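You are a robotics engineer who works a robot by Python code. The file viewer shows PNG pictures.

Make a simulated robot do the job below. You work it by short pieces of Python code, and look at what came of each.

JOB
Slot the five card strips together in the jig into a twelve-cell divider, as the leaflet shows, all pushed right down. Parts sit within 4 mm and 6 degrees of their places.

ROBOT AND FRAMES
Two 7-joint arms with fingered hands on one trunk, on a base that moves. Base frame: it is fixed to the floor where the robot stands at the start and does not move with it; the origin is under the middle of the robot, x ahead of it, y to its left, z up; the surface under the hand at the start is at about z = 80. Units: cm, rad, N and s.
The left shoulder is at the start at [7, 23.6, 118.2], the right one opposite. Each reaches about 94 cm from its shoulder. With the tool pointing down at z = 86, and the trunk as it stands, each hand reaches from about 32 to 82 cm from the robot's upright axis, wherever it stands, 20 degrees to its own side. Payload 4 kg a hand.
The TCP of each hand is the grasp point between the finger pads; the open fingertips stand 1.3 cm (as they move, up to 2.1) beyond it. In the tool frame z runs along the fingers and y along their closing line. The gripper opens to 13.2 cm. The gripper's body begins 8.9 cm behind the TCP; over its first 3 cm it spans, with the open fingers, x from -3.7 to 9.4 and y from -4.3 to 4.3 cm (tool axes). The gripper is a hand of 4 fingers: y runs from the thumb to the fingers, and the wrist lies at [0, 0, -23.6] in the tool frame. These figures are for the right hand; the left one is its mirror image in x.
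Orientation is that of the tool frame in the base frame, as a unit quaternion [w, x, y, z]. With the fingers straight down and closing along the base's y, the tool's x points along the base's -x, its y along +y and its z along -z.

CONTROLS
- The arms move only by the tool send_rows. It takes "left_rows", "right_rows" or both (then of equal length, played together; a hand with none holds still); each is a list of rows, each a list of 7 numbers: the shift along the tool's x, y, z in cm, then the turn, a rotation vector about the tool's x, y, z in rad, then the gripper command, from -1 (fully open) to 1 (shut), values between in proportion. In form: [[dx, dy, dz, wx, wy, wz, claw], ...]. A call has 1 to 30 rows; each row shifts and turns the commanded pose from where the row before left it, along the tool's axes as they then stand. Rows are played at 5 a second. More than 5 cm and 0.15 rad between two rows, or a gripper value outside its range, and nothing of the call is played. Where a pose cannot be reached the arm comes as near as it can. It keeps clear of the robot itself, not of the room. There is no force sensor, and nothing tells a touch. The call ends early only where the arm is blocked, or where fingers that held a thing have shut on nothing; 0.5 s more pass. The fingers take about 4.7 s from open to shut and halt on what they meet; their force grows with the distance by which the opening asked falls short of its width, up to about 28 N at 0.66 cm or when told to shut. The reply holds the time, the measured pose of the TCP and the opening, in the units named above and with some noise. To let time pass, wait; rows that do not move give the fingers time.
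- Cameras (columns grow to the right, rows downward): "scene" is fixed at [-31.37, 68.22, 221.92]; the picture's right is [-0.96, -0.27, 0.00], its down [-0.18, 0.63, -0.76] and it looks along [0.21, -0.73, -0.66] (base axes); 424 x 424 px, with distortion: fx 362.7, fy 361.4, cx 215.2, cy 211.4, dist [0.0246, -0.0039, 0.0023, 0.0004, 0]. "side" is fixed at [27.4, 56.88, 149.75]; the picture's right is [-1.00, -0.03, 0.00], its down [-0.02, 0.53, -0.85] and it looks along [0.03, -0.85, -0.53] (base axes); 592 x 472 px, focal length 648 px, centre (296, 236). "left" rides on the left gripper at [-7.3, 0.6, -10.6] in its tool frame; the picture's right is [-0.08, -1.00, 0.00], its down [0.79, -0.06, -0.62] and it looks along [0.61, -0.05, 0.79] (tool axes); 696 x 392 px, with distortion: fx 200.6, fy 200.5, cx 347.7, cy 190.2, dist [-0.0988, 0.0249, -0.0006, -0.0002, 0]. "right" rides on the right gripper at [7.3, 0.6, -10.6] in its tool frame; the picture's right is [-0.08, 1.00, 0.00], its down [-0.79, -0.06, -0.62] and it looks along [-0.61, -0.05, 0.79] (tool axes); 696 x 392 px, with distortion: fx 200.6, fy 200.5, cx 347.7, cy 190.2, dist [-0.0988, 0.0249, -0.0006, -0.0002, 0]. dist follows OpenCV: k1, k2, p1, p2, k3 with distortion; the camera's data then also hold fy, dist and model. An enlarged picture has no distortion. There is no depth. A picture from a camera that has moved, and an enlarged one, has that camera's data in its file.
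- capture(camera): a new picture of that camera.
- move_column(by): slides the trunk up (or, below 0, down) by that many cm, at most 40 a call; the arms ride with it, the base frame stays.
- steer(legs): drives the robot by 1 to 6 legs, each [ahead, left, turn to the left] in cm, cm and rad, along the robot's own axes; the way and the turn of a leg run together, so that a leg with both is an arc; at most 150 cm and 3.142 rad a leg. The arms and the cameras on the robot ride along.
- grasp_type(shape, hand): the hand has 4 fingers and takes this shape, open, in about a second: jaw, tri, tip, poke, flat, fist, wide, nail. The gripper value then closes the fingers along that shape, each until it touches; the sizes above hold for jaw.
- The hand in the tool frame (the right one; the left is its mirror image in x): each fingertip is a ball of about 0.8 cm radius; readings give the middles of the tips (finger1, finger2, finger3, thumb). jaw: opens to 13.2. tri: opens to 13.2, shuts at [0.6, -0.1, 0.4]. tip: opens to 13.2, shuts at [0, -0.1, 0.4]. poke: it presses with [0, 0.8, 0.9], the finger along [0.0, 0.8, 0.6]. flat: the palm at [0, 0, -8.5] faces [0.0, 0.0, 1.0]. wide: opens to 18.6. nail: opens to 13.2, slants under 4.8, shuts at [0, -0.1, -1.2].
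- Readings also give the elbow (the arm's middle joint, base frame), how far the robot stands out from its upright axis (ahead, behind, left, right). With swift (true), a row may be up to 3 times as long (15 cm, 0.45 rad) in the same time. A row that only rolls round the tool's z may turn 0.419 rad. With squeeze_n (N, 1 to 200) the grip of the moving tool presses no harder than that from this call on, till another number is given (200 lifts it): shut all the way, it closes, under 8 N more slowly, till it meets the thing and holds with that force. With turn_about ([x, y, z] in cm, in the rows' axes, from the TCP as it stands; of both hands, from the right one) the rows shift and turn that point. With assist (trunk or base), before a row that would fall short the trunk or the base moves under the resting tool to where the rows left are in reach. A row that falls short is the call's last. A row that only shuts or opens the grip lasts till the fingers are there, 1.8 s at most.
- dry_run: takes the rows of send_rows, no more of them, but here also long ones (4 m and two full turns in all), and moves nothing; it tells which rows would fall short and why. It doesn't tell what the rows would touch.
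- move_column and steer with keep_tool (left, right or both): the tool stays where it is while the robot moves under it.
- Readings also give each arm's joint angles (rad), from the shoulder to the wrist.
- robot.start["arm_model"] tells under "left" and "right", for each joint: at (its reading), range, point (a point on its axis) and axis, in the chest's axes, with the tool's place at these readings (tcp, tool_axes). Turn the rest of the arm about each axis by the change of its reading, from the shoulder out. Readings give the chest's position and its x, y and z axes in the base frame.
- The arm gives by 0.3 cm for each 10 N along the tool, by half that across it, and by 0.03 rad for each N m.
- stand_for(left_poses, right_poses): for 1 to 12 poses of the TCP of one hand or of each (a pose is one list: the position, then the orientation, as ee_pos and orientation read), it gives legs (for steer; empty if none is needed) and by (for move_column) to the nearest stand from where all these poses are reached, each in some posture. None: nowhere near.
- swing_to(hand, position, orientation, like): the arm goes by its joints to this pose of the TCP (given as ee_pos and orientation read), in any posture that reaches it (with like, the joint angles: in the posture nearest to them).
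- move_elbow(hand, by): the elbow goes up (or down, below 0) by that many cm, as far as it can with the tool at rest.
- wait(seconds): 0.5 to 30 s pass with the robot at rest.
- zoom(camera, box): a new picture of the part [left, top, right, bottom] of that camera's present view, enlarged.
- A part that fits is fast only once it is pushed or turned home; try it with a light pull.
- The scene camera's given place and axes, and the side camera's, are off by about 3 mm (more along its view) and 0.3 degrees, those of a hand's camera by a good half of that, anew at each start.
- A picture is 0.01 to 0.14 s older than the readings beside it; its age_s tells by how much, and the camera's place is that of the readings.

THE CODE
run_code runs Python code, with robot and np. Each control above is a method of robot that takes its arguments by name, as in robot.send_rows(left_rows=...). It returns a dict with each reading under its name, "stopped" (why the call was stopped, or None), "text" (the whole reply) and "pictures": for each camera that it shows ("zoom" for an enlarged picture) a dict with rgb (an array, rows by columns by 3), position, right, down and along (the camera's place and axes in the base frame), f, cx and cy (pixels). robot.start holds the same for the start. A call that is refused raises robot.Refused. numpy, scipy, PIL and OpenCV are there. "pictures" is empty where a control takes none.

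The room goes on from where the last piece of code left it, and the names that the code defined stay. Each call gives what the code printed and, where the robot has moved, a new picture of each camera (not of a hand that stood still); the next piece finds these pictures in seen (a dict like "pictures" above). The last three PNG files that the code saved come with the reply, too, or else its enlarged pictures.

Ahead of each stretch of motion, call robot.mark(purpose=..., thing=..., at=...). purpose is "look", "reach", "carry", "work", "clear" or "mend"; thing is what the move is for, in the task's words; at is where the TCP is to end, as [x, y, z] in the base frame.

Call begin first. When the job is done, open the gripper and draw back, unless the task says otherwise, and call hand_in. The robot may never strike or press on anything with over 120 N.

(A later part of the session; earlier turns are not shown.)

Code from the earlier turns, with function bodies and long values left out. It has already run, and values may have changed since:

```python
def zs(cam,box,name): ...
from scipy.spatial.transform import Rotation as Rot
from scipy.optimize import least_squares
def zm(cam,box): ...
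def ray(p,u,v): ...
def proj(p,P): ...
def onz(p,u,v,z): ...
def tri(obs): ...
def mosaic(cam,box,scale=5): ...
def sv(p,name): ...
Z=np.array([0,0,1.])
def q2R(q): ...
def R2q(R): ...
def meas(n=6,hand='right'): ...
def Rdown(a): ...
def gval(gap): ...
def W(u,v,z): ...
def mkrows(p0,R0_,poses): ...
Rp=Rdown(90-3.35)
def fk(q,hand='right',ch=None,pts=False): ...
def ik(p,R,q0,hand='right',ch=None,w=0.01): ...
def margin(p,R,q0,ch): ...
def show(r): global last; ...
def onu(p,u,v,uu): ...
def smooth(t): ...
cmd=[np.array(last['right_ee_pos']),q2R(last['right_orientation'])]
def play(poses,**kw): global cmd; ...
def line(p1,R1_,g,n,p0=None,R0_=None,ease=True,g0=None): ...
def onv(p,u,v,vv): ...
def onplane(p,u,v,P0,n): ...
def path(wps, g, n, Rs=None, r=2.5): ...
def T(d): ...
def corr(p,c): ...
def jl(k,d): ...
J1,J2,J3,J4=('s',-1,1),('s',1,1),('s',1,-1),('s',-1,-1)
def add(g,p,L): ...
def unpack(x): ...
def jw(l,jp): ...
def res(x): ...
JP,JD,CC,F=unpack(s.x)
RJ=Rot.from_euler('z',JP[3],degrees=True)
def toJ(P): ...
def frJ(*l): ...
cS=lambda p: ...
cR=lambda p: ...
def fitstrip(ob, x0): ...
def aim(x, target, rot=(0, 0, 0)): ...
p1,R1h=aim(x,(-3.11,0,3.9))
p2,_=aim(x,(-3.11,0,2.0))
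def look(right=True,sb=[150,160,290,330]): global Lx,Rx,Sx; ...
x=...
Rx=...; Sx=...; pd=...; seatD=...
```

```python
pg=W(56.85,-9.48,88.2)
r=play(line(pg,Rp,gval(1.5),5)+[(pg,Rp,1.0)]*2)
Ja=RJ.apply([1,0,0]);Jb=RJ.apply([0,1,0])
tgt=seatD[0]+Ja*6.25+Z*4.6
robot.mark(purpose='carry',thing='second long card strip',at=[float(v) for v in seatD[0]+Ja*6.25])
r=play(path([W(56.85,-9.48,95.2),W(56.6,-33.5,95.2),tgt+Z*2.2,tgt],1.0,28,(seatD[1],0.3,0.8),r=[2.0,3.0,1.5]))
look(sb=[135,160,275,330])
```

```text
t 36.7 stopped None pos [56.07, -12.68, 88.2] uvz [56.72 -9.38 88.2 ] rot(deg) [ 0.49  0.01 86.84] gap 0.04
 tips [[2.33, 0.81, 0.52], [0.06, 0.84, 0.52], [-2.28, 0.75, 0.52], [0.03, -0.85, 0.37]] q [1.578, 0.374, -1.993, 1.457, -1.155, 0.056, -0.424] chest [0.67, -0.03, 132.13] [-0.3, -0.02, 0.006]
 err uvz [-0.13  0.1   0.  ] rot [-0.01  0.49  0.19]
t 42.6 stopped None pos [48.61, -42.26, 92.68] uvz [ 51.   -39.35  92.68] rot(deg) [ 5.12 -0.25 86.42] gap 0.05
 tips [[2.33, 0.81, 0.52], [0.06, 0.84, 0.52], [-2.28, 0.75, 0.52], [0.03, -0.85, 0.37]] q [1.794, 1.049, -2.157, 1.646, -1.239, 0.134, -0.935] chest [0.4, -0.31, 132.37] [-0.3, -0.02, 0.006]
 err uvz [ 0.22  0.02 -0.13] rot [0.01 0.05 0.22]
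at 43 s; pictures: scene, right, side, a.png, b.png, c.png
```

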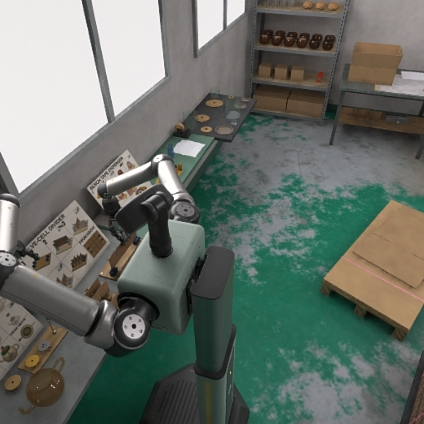

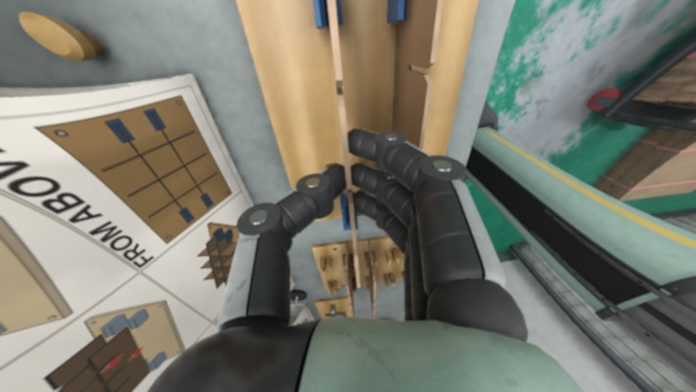

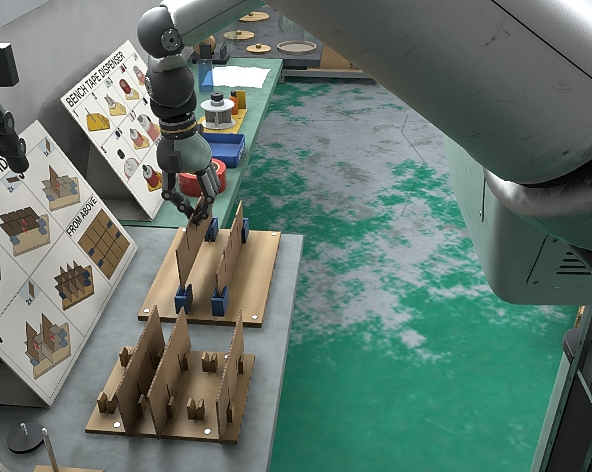

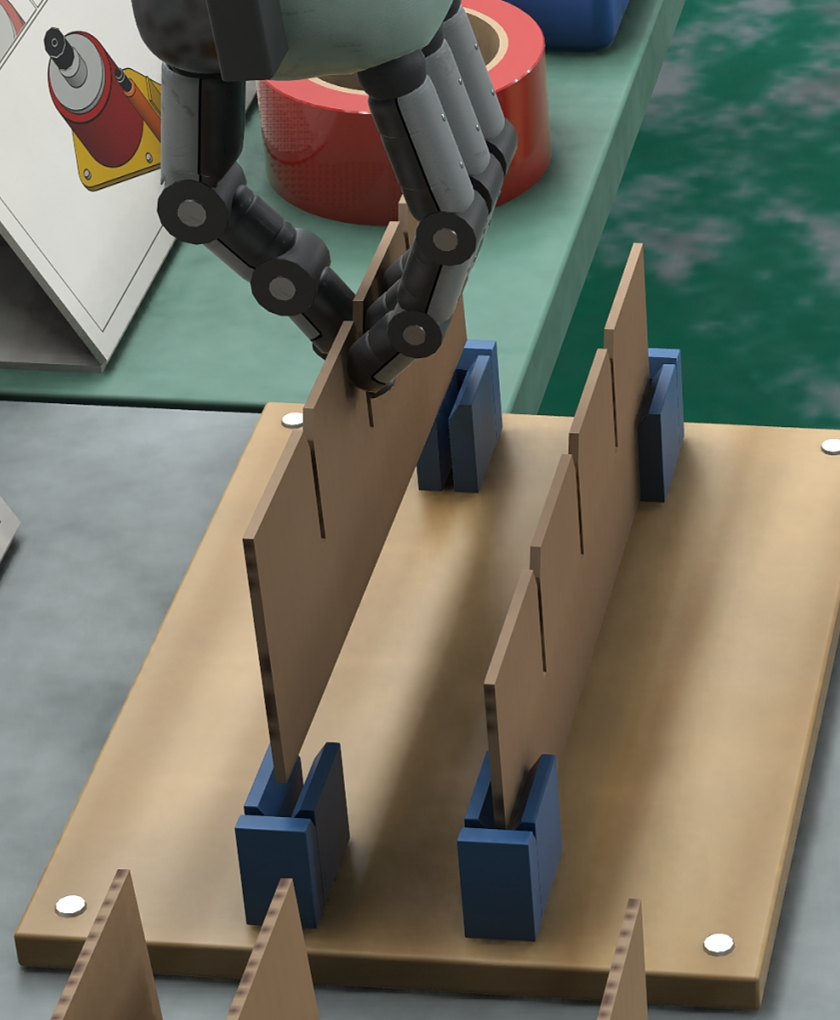

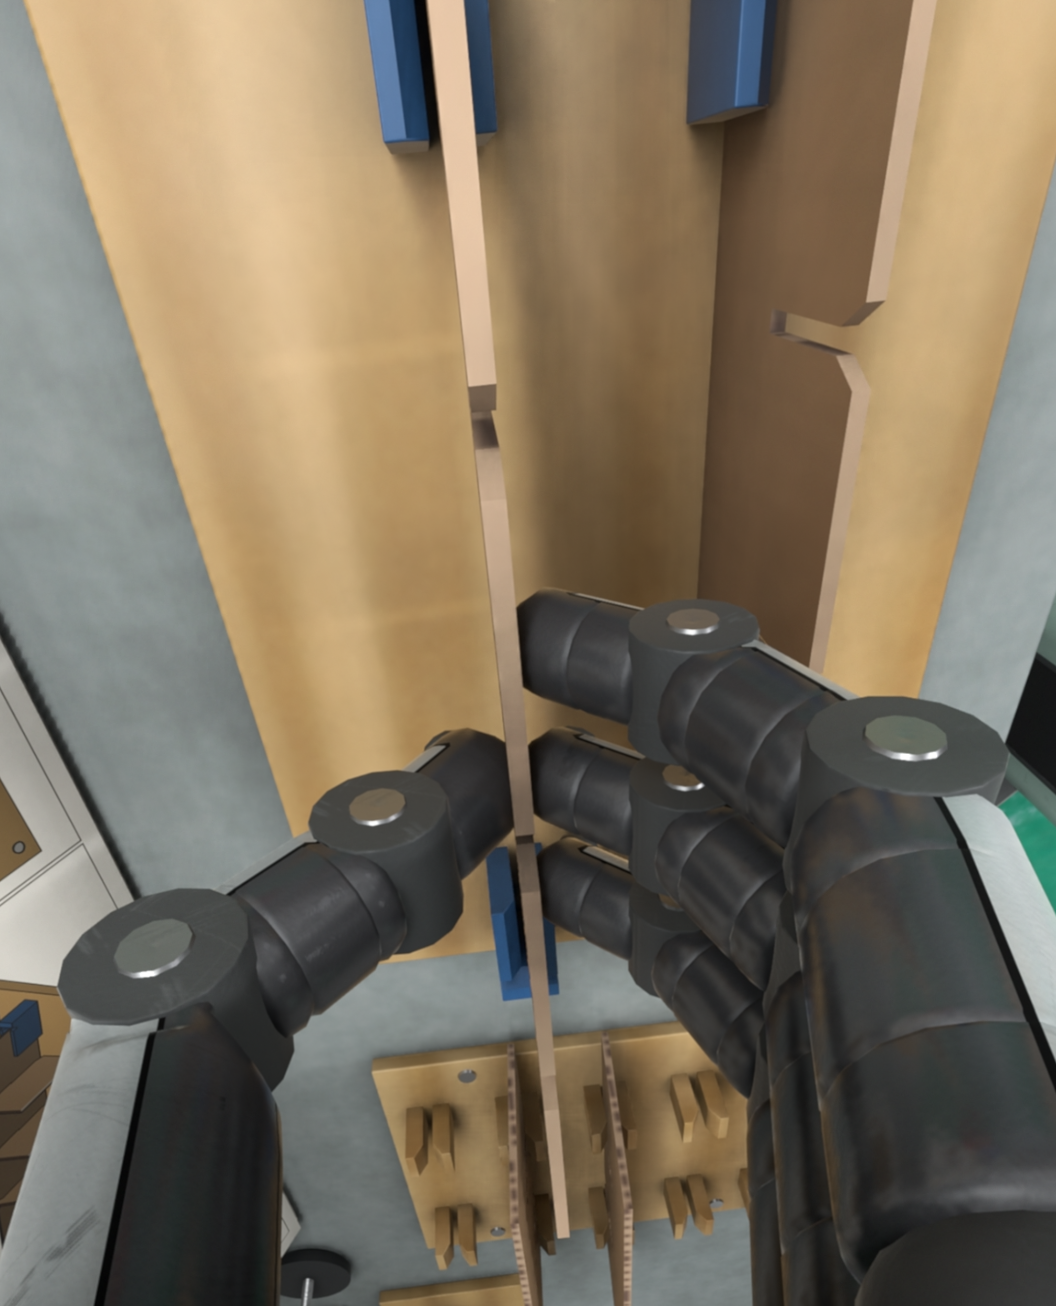

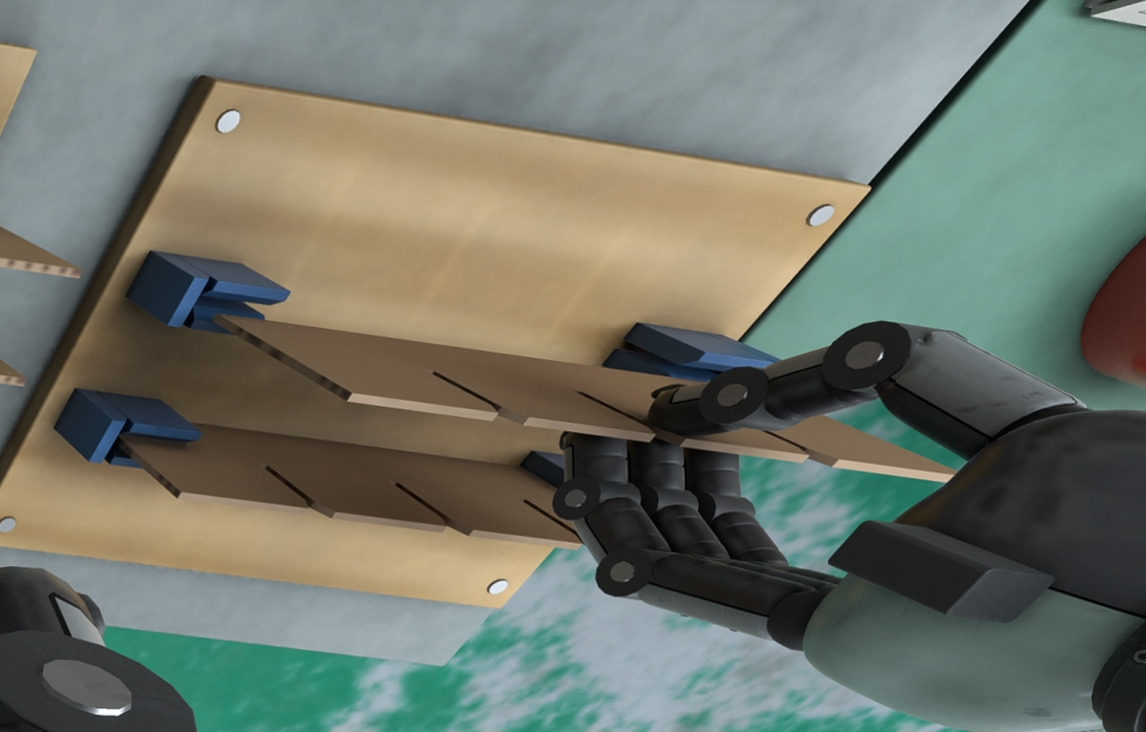

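```python
x=fitstrip([(Sx,(0,12.44,8),249,539),(Lx,(0,12.44,8),350,398),(Rx,(0,12.44,8),562,1236),(Sx,(0,12.44,0),281,782),(Lx,(0,12.44,0),215,318),(Sx,(0,6.82,8),298,430),(Lx,(0,6.82,8),495,415),(Sx,(0,5.62,8),308,407),(Lx,(0,5.62,8),526,420),(Sx,(0,-5.62,8),394,222),(Lx,(0,-5.62,8),805,459),(Sx,(0,-6.82,8),403,203),(Rx,(0,-6.82,8),482,386),(Lx,(0,-6.82,8),835,463),(Rx,(0,-5.62,8),494,499),(Rx,(0,-.6,8),524,836)],[3.1,0,4,0,0,0,0])
xD=fitstrip([(Sx,(0,12.44,8),490,684),(Lx,(0,12.44,8),179,494),(Sx,(0,-12.44,8),638,243),(Sx,(0,6.82,8),528,570),(Lx,(0,6.82,8),306,509),(Sx,(0,5.62,8),536,547),(Lx,(0,5.62,8),332,513),(Sx,(0,-5.62,8),602,349),(Sx,(0,-6.82,8),609,329),(Rx,(0,-6.82,8),877,301),(Rx,(0,-5.62,8),861,388),(Lx,(0,-0.6,8),470,532)],[-3.1,0,0,0,0,0,0])
for uv in [(722,130),(699,600)]: print(toJ(onz(Rx,*uv,JP[2])))
print(toJ(onz(Lx,300,437,JP[2])))
print(proj(Rx,[frJ(*jl(k,JD)) for k in [('i',1,-1,1),('i',1,-1,-1),('e',1,1,1),('e',1,1,-1),('ib',-1,-1,1)]]))
```

```text
strip pose [2.99 0.08 4.19 0.38 1.47 0.26] res [-2.28 -0.79 -0.79 -2.95  4.91  0.88  0.74  0.17 -1.99 -2.23 -1.72 -0.45 -0.04 -0.41 -1.7   0.58 -0.36 -1.3  -2.2  -1.89  0.59 -2.78 -2.88 -1.14
  1.37 -2.15 -0.29 -2.87  0.7   0.51  3.61 -0.34]
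strip pose [-3.06  0.12 -0.03  0.13  0.02  0.36] res [-0.63 -0.18 -1.    0.03 -2.81  1.23 -0.79 -0.24 -1.07  0.81 -1.14 -0.32 -0.29  0.13 -1.7   0.4  -2.32  1.17  1.17 -1.89  2.88  0.49 -1.2  -1.83]
[-2.76 -9.14  0.  ]
[-2.9   1.13  0.  ]
[-3.03  1.75  0.  ]
[[390.16 138.63]
 [502.75 127.39]
 [506.15 999.47]
 [562.04 992.62]
 [692.29 120.49]]
at 43 s; pictures: none, as the robot has not moved
```

```python
def fix(p,L,sp=0.08,sr=0.25):
    def f(c): return np.r_[np.ravel([proj(corr(p,c),frJ(*(jl(k,JD) if isinstance(k[0],str) else k)))[0]-[u,v] for k,u,v in L]),c/np.array([sp]*3+[sr]*3)]
    s=least_squares(f,np.zeros(6));print('fix',s.x,'res',s.fun[:-6]);return corr(p,s.x)
Rx=fix(Rx,[(('i',1,-1,1),384,142),(('i',1,-1,-1),496,132),(('e',1,1,1),503,1001),(('e',1,1,-1),558,994),(('ib',-1,-1,1),687,125),(('i',-1,-1,1),736,108)])
Lx=fix(Lx,[(J2,228,121),(J3,821,215),(J1,7,524),(J4,497,586),(('i',1,1,1),290,292),(('e',-1,1,-1),89,462)])
x=fitstrip([(Sx,(0,12.44,8),249,539),(Lx,(0,12.44,8),350,398),(Rx,(0,12.44,8),562,1236),(Sx,(0,12.44,0),281,782),(Lx,(0,12.44,0),215,318),(Sx,(0,6.82,8),298,430),(Lx,(0,6.82,8),495,415),(Sx,(0,5.62,8),308,407),(Lx,(0,5.62,8),526,420),(Sx,(0,-5.62,8),394,222),(Lx,(0,-5.62,8),805,459),(Sx,(0,-6.82,8),403,203),(Rx,(0,-6.82,8),482,386),(Lx,(0,-6.82,8),835,463),(Rx,(0,-5.62,8),494,499),(Rx,(0,-.6,8),524,836)],[3.1,0,4,0,0,0,0])
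xD=fitstrip([(Sx,(0,12.44,8),490,684),(Lx,(0,12.44,8),179,494),(Sx,(0,-12.44,8),638,243),(Sx,(0,6.82,8),528,570),(Lx,(0,6.82,8),306,509),(Sx,(0,5.62,8),536,547),(Lx,(0,5.62,8),332,513),(Sx,(0,-5.62,8),602,349),(Sx,(0,-6.82,8),609,329),(Rx,(0,-6.82,8),877,301),(Rx,(0,-5.62,8),861,388),(Lx,(0,-0.6,8),470,532)],[-3.1,0,0,0,0,0,0])
for uv in [(722,130),(699,600)]: print(toJ(onz(Rx,*uv,JP[2])))
assert abs(x[0]-3.1)<0.4 and abs(x[1])<0.3
p1,R1h=aim(x,(3.11,0,3.4));p2,_=aim(x,(3.11,0,0.0))
robot.mark(purpose='work',thing='second long card strip',at=[float(v) for v in p2])
r=play(path([p1,p2],1.0,14,(R1h,0,0.25),r=0.4))
look(sb=[135,160,275,330])
```

```text
fix [ 0.07 -0.04 -0.02  0.04  0.13  0.02] res [ 0.35  0.58  0.79 -0.47 -0.53  0.15  0.34  0.25 -0.42 -0.57 -0.51  0.06]
fix [ 0.07 -0.04 -0.01  0.09 -0.12  0.08] res [ 0.54  0.16 -1.11  0.01 -0.21  0.76  0.29  0.45  0.9  -0.57  0.02 -0.94]
strip pose [2.96 0.06 4.14 0.42 1.23 0.07] res [-1.21 -0.27 -0.07 -1.34  1.1   0.99  0.49  0.69 -1.06 -1.37 -0.03  0.25  0.58  1.33  0.11  1.32  0.22  0.47  0.69 -0.83  0.91 -0.76  0.11 -0.05
  0.36 -1.05 -0.   -0.83 -0.73  1.1   1.05 -0.57]
strip pose [-3.11  0.05 -0.05 -0.12  0.02  0.1 ] res [-0.71  1.31  0.27  0.44  0.37 -0.06 -0.05  0.59  0.42  1.82 -0.22  0.37  1.26  1.28  0.68 -0.17  0.21  0.47 -0.95 -1.01  0.34  1.28  0.7  -0.01]
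[-2.88 -9.19  0.  ]
[-3.03  1.08  0.  ]
t 45.5 stopped None pos [48.66, -42.5, 89.34] uvz [ 51.06 -39.58  89.34] rot(deg) [ 3.79  0.53 86.21] gap 0.1
 tips [[2.33, 0.81, 0.52], [0.06, 0.84, 0.52], [-2.29, 0.78, 0.41], [-0.08, -0.67, 0.21]] q [1.714, 1.037, -2.161, 1.616, -1.159, 0.08, -0.937] chest [0.21, -0.14, 132.36] [-0.3, -0.02, 0.006]
 err uvz [ 0.29 -0.2   0.67] rot [-0.35 -0.04  0.08]
at 46 s; pictures: scene, right, side, a.png, b.png, c.png
```

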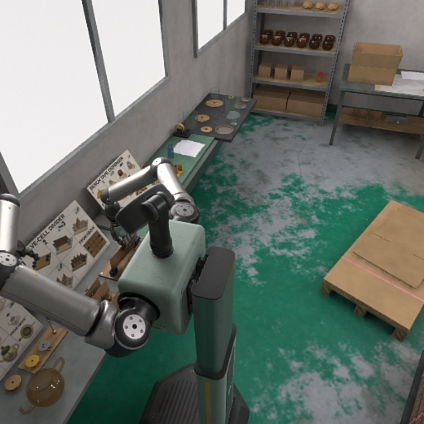

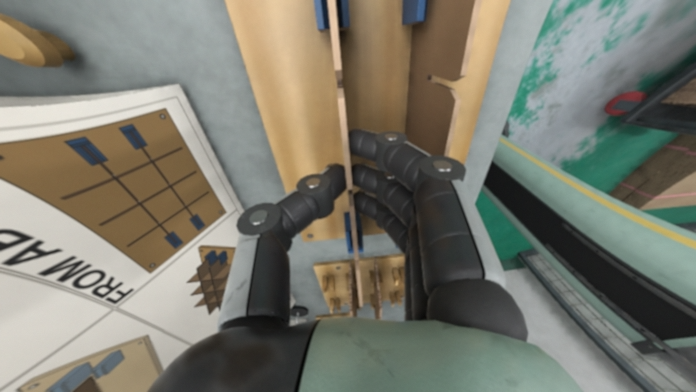

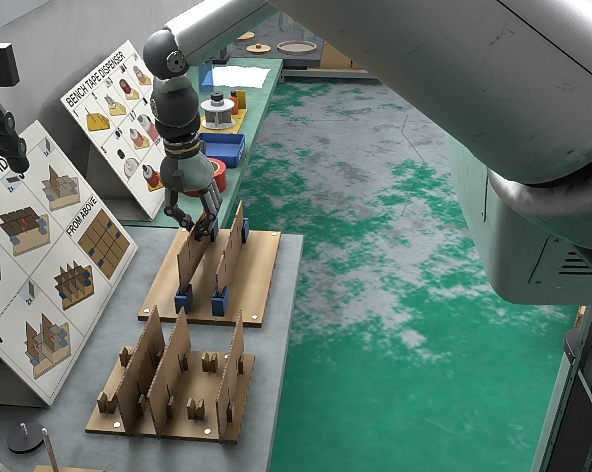

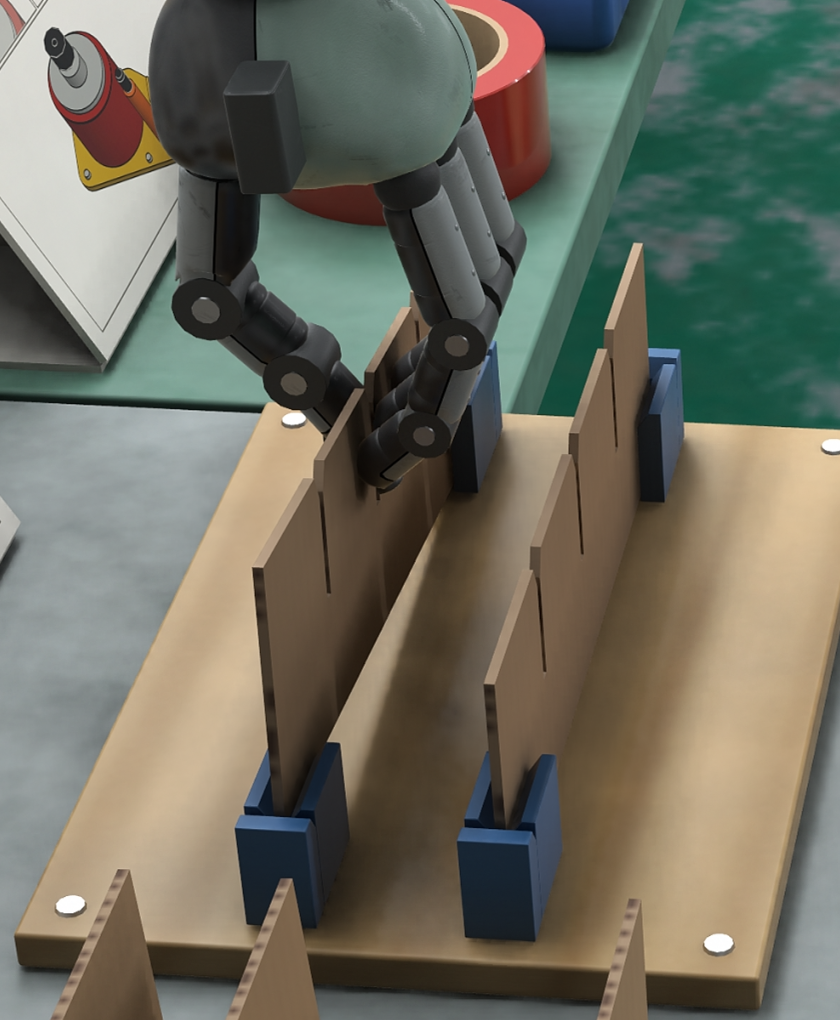

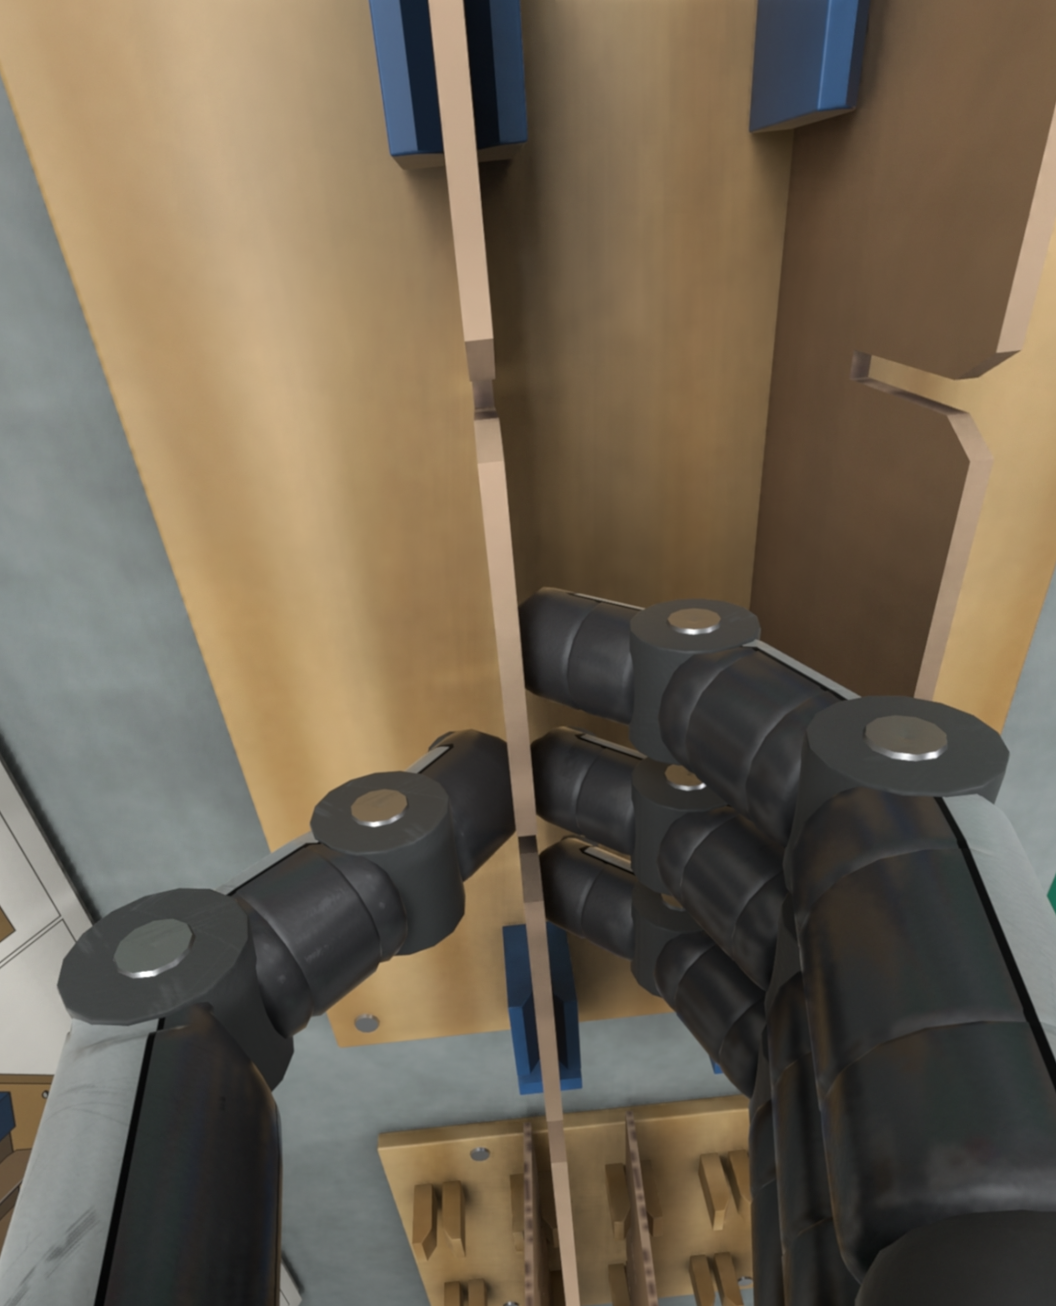

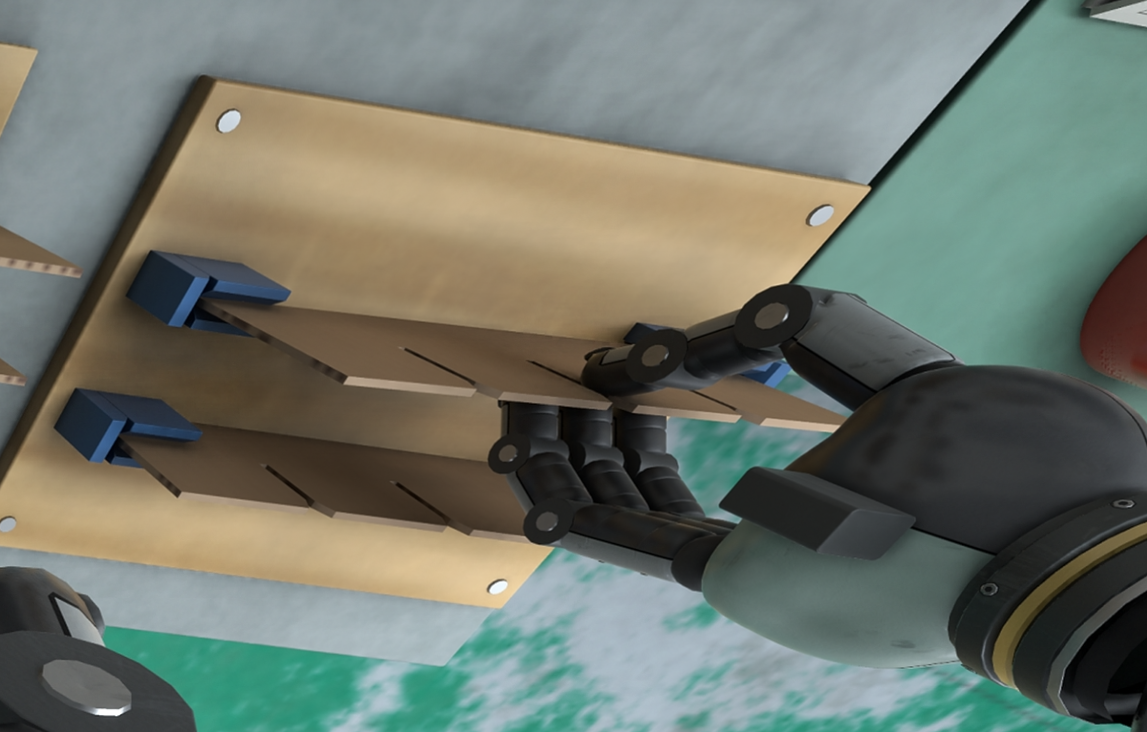

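```python
Rx=fix(Rx,[(('i',1,-1,1),390,156),(('i',1,-1,-1),527,141),(('e',1,1,1),521,1094),(('e',1,1,-1),582,1088),(('ib',-1,-1,1),750,133),(('i',-1,-1,1),818,111),(J2,367,1023)])
Lx=fix(Lx,[(J2,229,121),(J3,821,215),(J1,7,524),(J4,497,586),(('i',1,1,1),291,292),(('e',-1,1,-1),90,462)])
x=fitstrip([(Sx,(0,12.44,8),258,568),(Lx,(0,12.44,8),343,381),(Sx,(0,6.82,8),308,479),(Lx,(0,6.82,8),473,393),(Sx,(0,5.62,8),318,461),(Lx,(0,5.62,8),500,396),(Sx,(0,-5.62,8),405,307),(Lx,(0,-5.62,8),737,419),(Sx,(0,-6.82,8),414,291),(Rx,(0,-6.82,8),479,340),(Lx,(0,-6.82,8),763,421),(Rx,(0,-5.62,8),491,462),(Rx,(0,-.6,8),528,837),(Rx,(0,.6,8),534,902),(Rx,(0,6.82,8),559,1162)],[3.1,0,2,0,0,0,0])
Rr=Rot.from_rotvec(np.radians(x[3:]))
for l in [(0,12.44,0),(0,-12.44,0),(0,-12.44,2.5)]: print(x[:3]+Rr.apply(l))
print(toJ(last['right_ee_pos']),toJ(cmd[0]))
a=mosaic('side',[168,270,235,320],12);sv(a,'a.png')
b=mosaic('left',[468,112,512,140],16);sv(b,'b.png')
c=mosaic('scene',[85,215,150,290],10);sv(c,'c.png')
```

```text
fix [ 0.01 -0.07  0.06  0.1  -0.16 -0.08] res [ 1.17  0.04 -0.25  0.62 -0.71  0.07  0.06 -0.43 -0.31 -0.73 -0.36 -0.32  0.    0.61]
fix [ 0.02 -0.02 -0.02  0.03 -0.15  0.17] res [ 0.42  0.04 -0.55  0.04 -0.05  0.81  0.19  0.4   0.64 -0.48 -0.58 -0.81]
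strip pose [ 3.18  0.22  1.42  6.48 -0.08 -0.05] res [-0.06  0.58  1.8  -0.02  0.97 -0.29  0.26  0.58  1.27 -0.42 -0.05  0.2   1.78 -0.51  1.2   0.59  1.27  0.55 -0.4   0.98 -0.56  0.97 -0.43  1.18
 -0.93 -1.15 -0.45 -0.01 -0.07 -0.93]
[ 3.19 12.58  2.82]
[  3.17 -12.14   0.01]
[  3.17 -12.43   2.5 ]
[ 3.33 -0.97  8.09] [ 3.04 -0.77  7.42]
at 46 s; pictures: a.png, b.png, c.png
```

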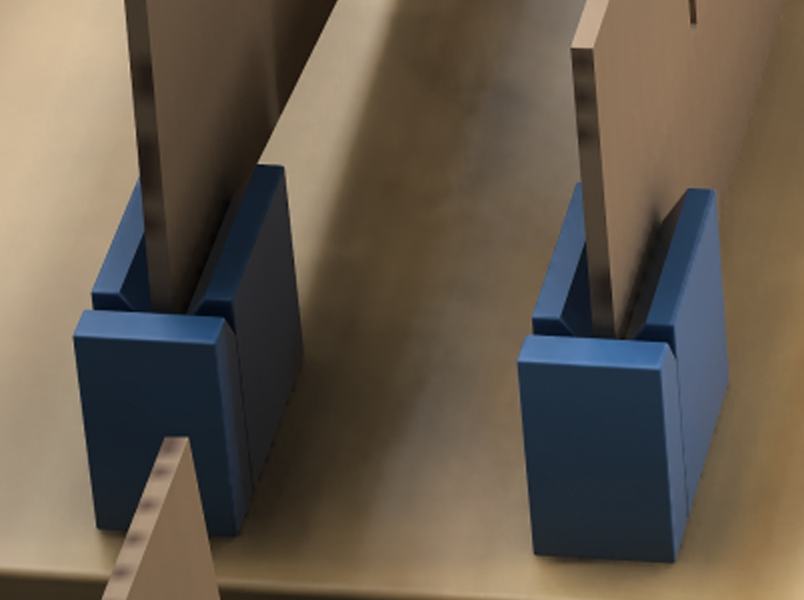

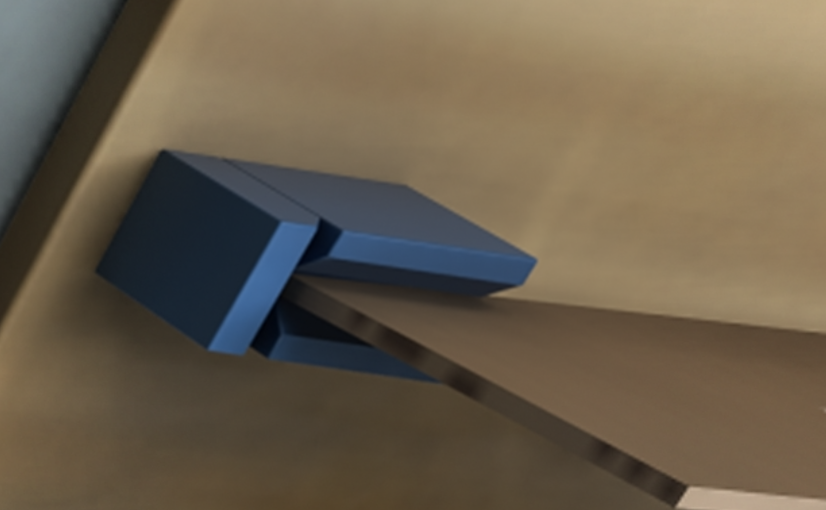

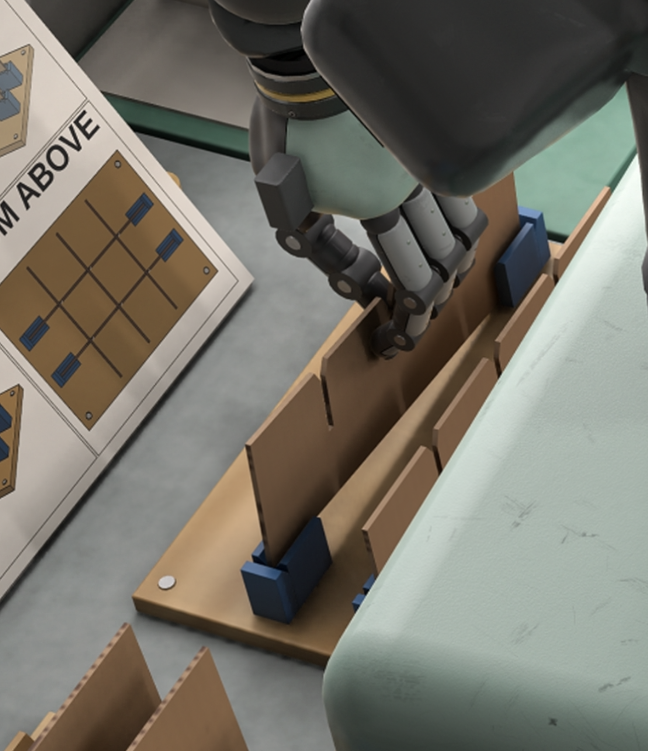

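```python
def aim2(x,target,err=(0,0,0),rot=(0,0,0)):
    dR=RJ*Rot.from_rotvec(np.radians(rot))*Rot.from_rotvec(np.radians(x[3:6])).inv()*RJ.inv()
    return frJ(*target)+dR.apply(np.array(last['right_ee_pos'])-frJ(*x[:3]))-RJ.apply(err),dR*cmd[1]
x[3]=6.6
p1,R1h=aim2(x,(3.11,-0.02,3.3),err=(0.2,-0.03,0))
robot.mark(purpose='mend',thing='second long card strip',at=[float(v) for v in p1])
pm=np.array(last['right_ee_pos'])-Ja*0.2
print(toJ(p1))
r=play(line(pm,cmd[1],1.0,2,ease=False)+line(p1,R1h,1.0,6,p0=pm,ease=False))
look(sb=[135,160,275,330])
```

```text
[ 3.07 -0.4  10.06]
t 47.6 stopped None pos [48.61, -41.92, 91.21] uvz [ 50.98 -39.01  91.21] rot(deg) [ 3.77  6.85 86.49] gap 0.09
 tips [[2.33, 0.81, 0.52], [0.06, 0.84, 0.52], [-2.26, 0.98, 0.51], [0.03, -0.74, 0.32]] q [1.754, 0.984, -2.155, 1.679, -1.26, 0.009, -0.833] chest [0.45, -0.19, 132.38] [-0.3, -0.02, 0.006]
 err uvz [ 0.17  0.01 -0.1 ] rot [-0.07 -0.11  0.32]
at 48 s; pictures: scene, right, side, a.png, b.png, c.png
```

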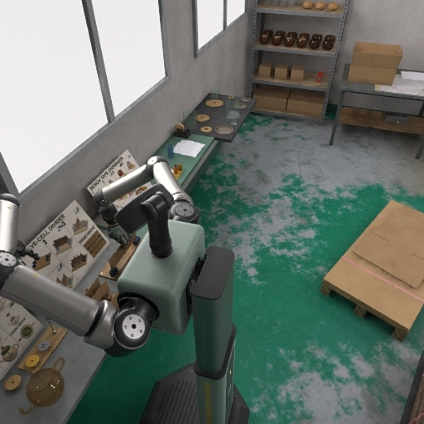

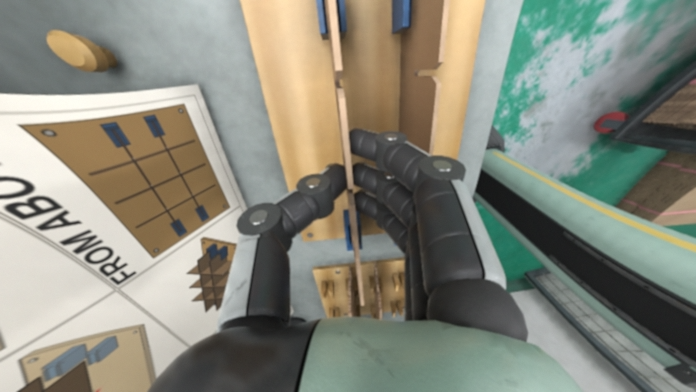

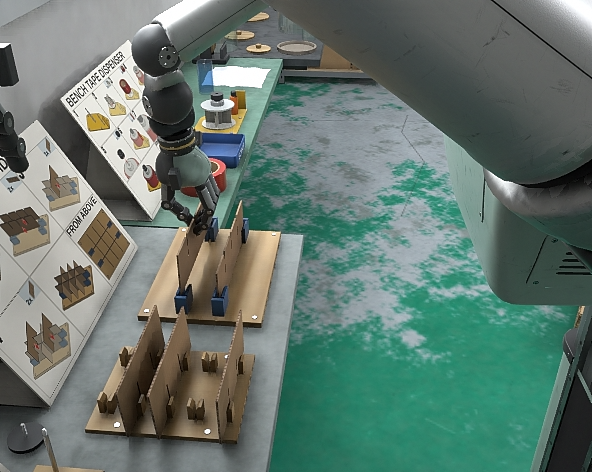

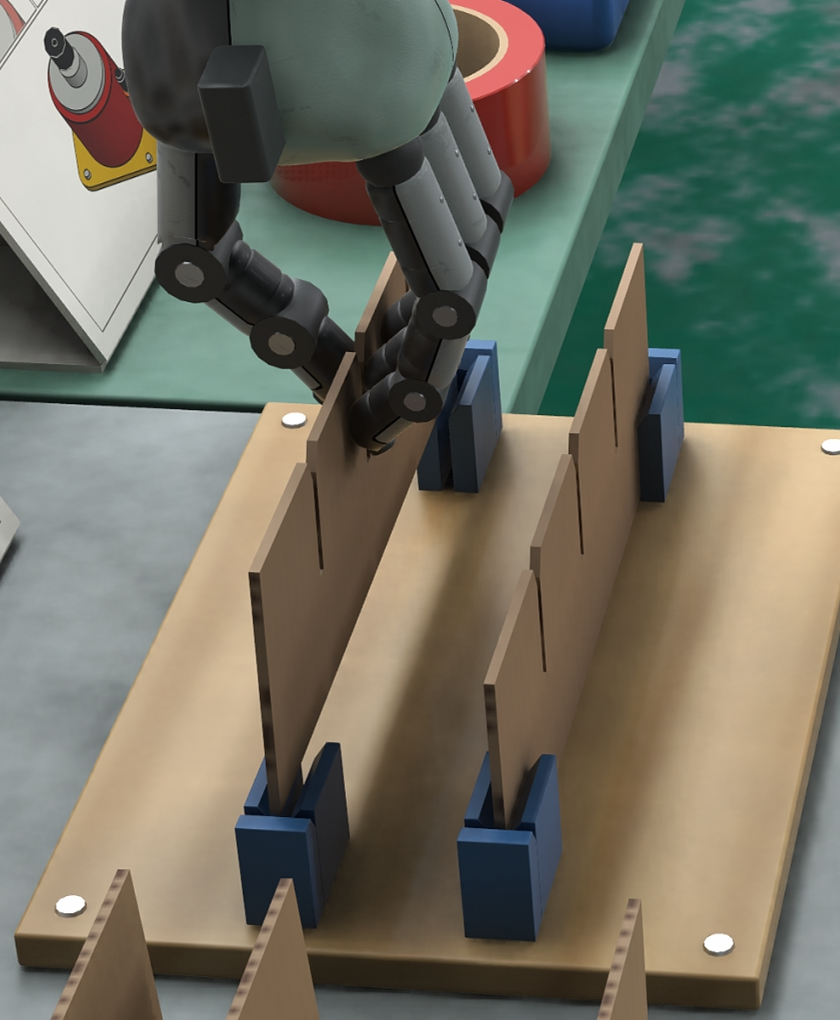

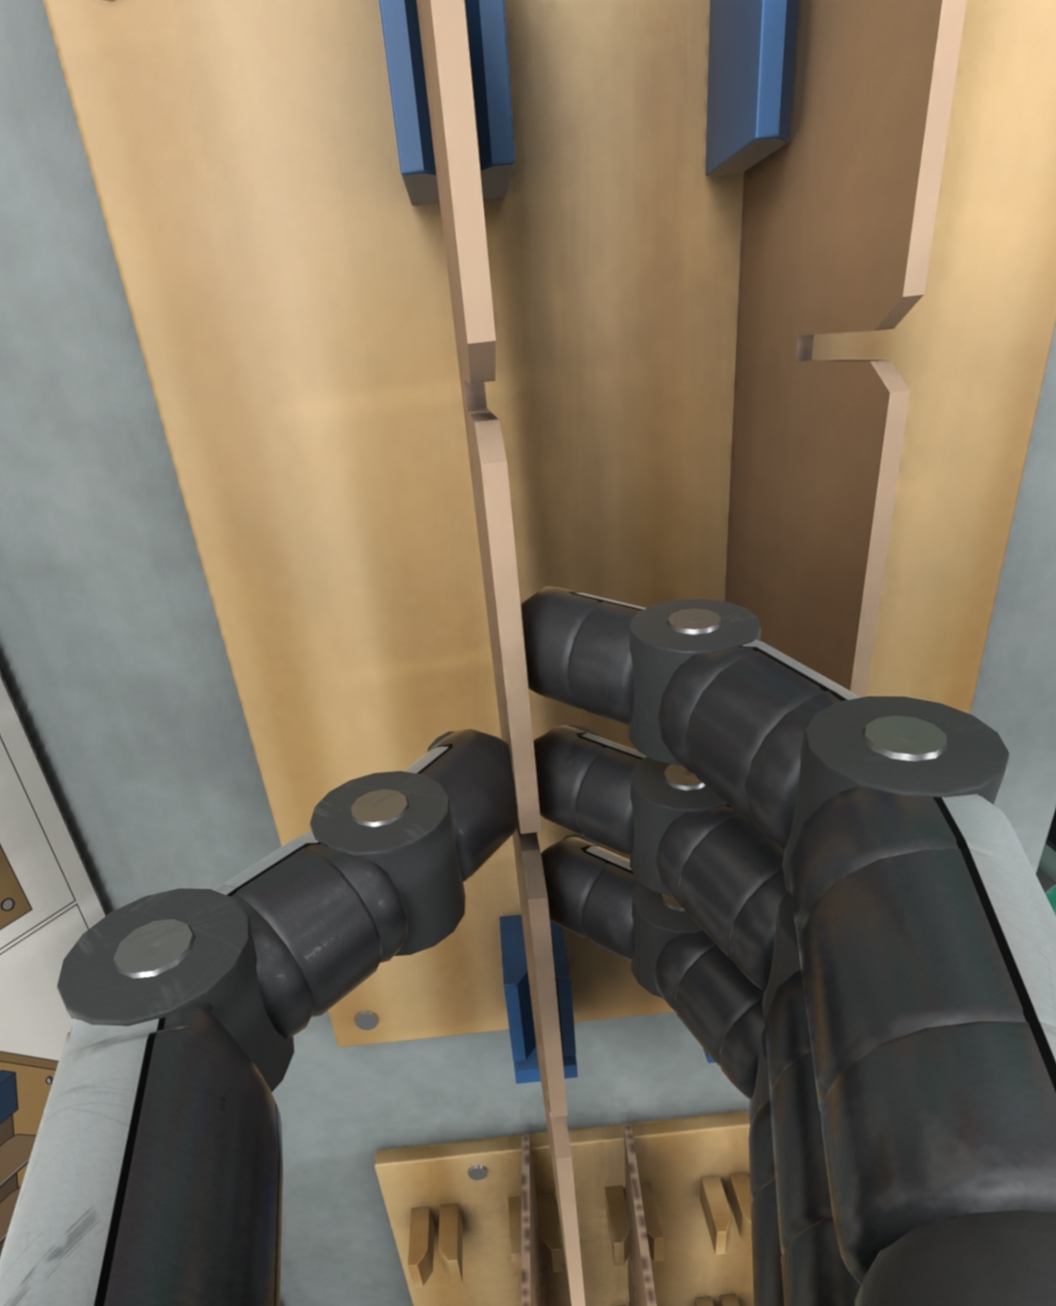

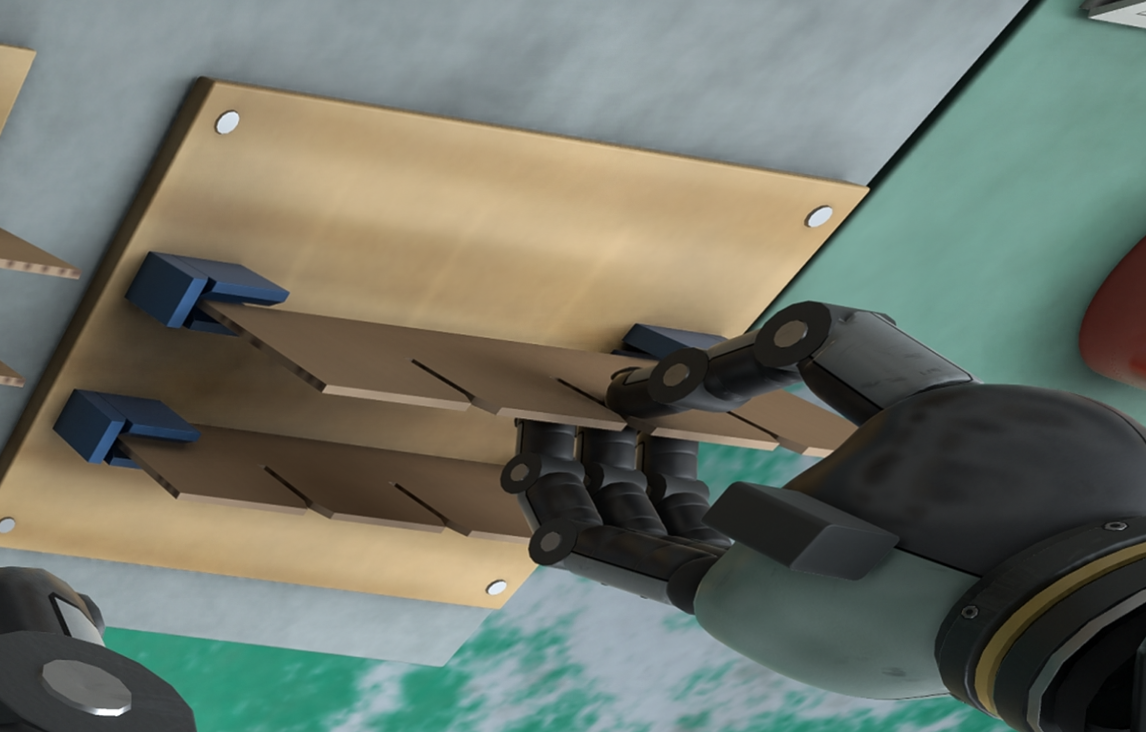

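```python
Rx=fix(Rx,[(('i',1,-1,1),401,175),(('i',1,-1,-1),515,163),(('e',1,1,1),516,1083),(('e',1,1,-1),577,1077),(('ib',-1,-1,1),706,177),(('i',-1,-1,1),756,139),(J2,367,1020)])
Lx=fix(Lx,[(J2,228,122),(J3,819,217),(J1,6,525),(J4,496,587),(('i',1,1,1),289,293),(('e',-1,1,-1),88,463)])
x=fitstrip([(Sx,(0,12.44,8),254,572),(Lx,(0,12.44,8),324,390),(Sx,(0,6.82,8),301,464),(Lx,(0,6.82,8),468,407),(Sx,(0,5.62,8),311,441),(Lx,(0,5.62,8),498,411),(Sx,(0,-5.62,8),395,253),(Lx,(0,-5.62,8),776,447),(Rx,(0,-6.82,8),482,342),(Lx,(0,-6.82,8),805,451),(Rx,(0,-5.62,8),495,462),(Rx,(0,-.6,8),529,834),(Rx,(0,.6,8),541,896),(Rx,(0,6.82,8),565,1156)],[3.1,0,3,0,0,0,0])
Rr=Rot.from_rotvec(np.radians(x[3:]))
for l in [(0,12.44,0),(0,-12.44,0)]: print(x[:3]+Rr.apply(l))
# edge-based fit: lines given by two local points, observed pixels lying on them
def fit2(ob,lines,x0):
    Rb=Rot.from_euler('z',x0[6],degrees=True)
    def f(x):
        R=Rot.from_rotvec(np.radians(x[3:]))*Rb;P=lambda p,l:proj(p,frJ(*(x[:3]+R.apply(l))))[0]
        r=list(np.ravel([P(p,l)-[u,v] for p,l,u,v in ob]))
        for p,l1,l2,u,v in lines:
            a,b=P(p,l1),P(p,l2);d=(b-a)/np.linalg.norm(b-a);r.append(d[0]*(v-a[1])-d[1]*(u-a[0]))
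        return np.r_[r,0.01*(x-x0[:6])]
    s=least_squares(f,np.array(x0[:6],float));print('strip pose',s.x,'res',s.fun[:-6]);return s.x
x=fit2([(Sx,(0,12.44,8),254,572),(Lx,(0,12.44,8),324,390),(Sx,(0,6.82,8),301,464),(Lx,(0,6.82,8),468,407),(Sx,(0,5.62,8),311,441),(Lx,(0,5.62,8),498,411),(Sx,(0,-5.62,8),395,253),(Lx,(0,-5.62,8),776,447),(Rx,(0,-6.82,8),482,342),(Lx,(0,-6.82,8),805,451),(Rx,(0,-5.62,8),495,462),(Rx,(0,-.6,8),529,834),(Rx,(0,.6,8),541,896),(Rx,(0,6.82,8),565,1156)],
[(Sx,(0,12.44,0),(0,12.44,8),275,805),(Lx,(0,12.44,0),(0,12.44,8),206,307),(Lx,(.15,12.44,0),(.15,-12.44,0),300,316),(Lx,(.15,12.44,0),(.15,-12.44,0),600,351),(Sx,(-.15,12.44,0),(-.15,-12.44,0),417,470),(Rx,(.15,12.44,0),(.15,-12.44,0),440,205)],[3.1,0,3,0,0,0,0])
Rr=Rot.from_rotvec(np.radians(x[3:]))
for l in [(0,12.44,0),(0,-12.44,0)]: print(x[:3]+Rr.apply(l))
```

```text
fix [-0.01 -0.   -0.04 -0.   -0.11 -0.09] res [ 0.76 -0.18 -0.55  0.5   0.08  0.06  0.15 -0.32  0.2  -0.93 -0.26  0.25 -0.56  0.68]
fix [ 0.05 -0.01 -0.01  0.01 -0.08 -0.02] res [-0.03  0.47 -0.47 -0.39 -0.18  0.6  -0.29  0.37  1.06 -0.2   0.1  -0.85]
strip pose [3.02 0.2  3.16 0.36 0.37 0.4 ] res [ 0.72  1.15  0.4  -0.61  2.24 -0.7   0.08  1.05  2.05  0.08  0.34  0.98  1.8  -1.55 -1.12  0.88 -0.06  0.13 -1.32  0.62 -1.09  0.6   1.62 -2.06
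 -3.83  1.79 -2.1   0.66]
[ 2.94 12.64  3.24]
[  3.11 -12.24   3.08]
strip pose [ 3.26  0.21  3.16  0.4  -1.34  0.43] res [ 1.02  0.97  0.36 -0.3   2.41 -0.77  0.03  1.21  2.19  0.04  0.29  1.11  1.72 -1.38 -1.21  0.74 -0.41  0.18 -1.41  0.45 -1.35  0.57  1.63 -2.15
 -3.77  1.73 -1.83  0.74  0.08 -0.76  3.07 -2.27  0.77 -0.49]
[ 3.17 12.65  3.25]
[  3.36 -12.23   3.08]
at 48 s; pictures: none, as the robot has not moved
```

```python
x[5]=0.3
p1,R1h=aim(x,(3.11,-0.02,3.05));p2,_=aim(x,(3.11,-0.02,2.1))
robot.mark(purpose='work',thing='second long card strip',at=[float(v) for v in p2-Z*2.1])
r=play(line(p1,R1h,1.0,3)+line(p2,R1h,1.0,5,p1,R1h))
look(sb=[135,160,275,330])
```

```text
t 49.6 stopped None pos [48.66, -41.96, 90.26] uvz [ 51.03 -39.04  90.26] rot(deg) [ 5.31  7.3  86.6 ] gap 0.09
 tips [[2.33, 0.81, 0.52], [0.06, 0.84, 0.52], [-2.26, 0.98, 0.51], [0.03, -0.74, 0.32]] q [1.726, 0.96, -2.159, 1.639, -1.255, 0.023, -0.845] chest [0.45, -0.19, 132.38] [-0.3, -0.02, 0.006]
 err uvz [0.22 0.15 0.  ] rot [-0.1   0.07  0.55]
at 50 s; pictures: scene, right, side, a.png, b.png, c.png
```

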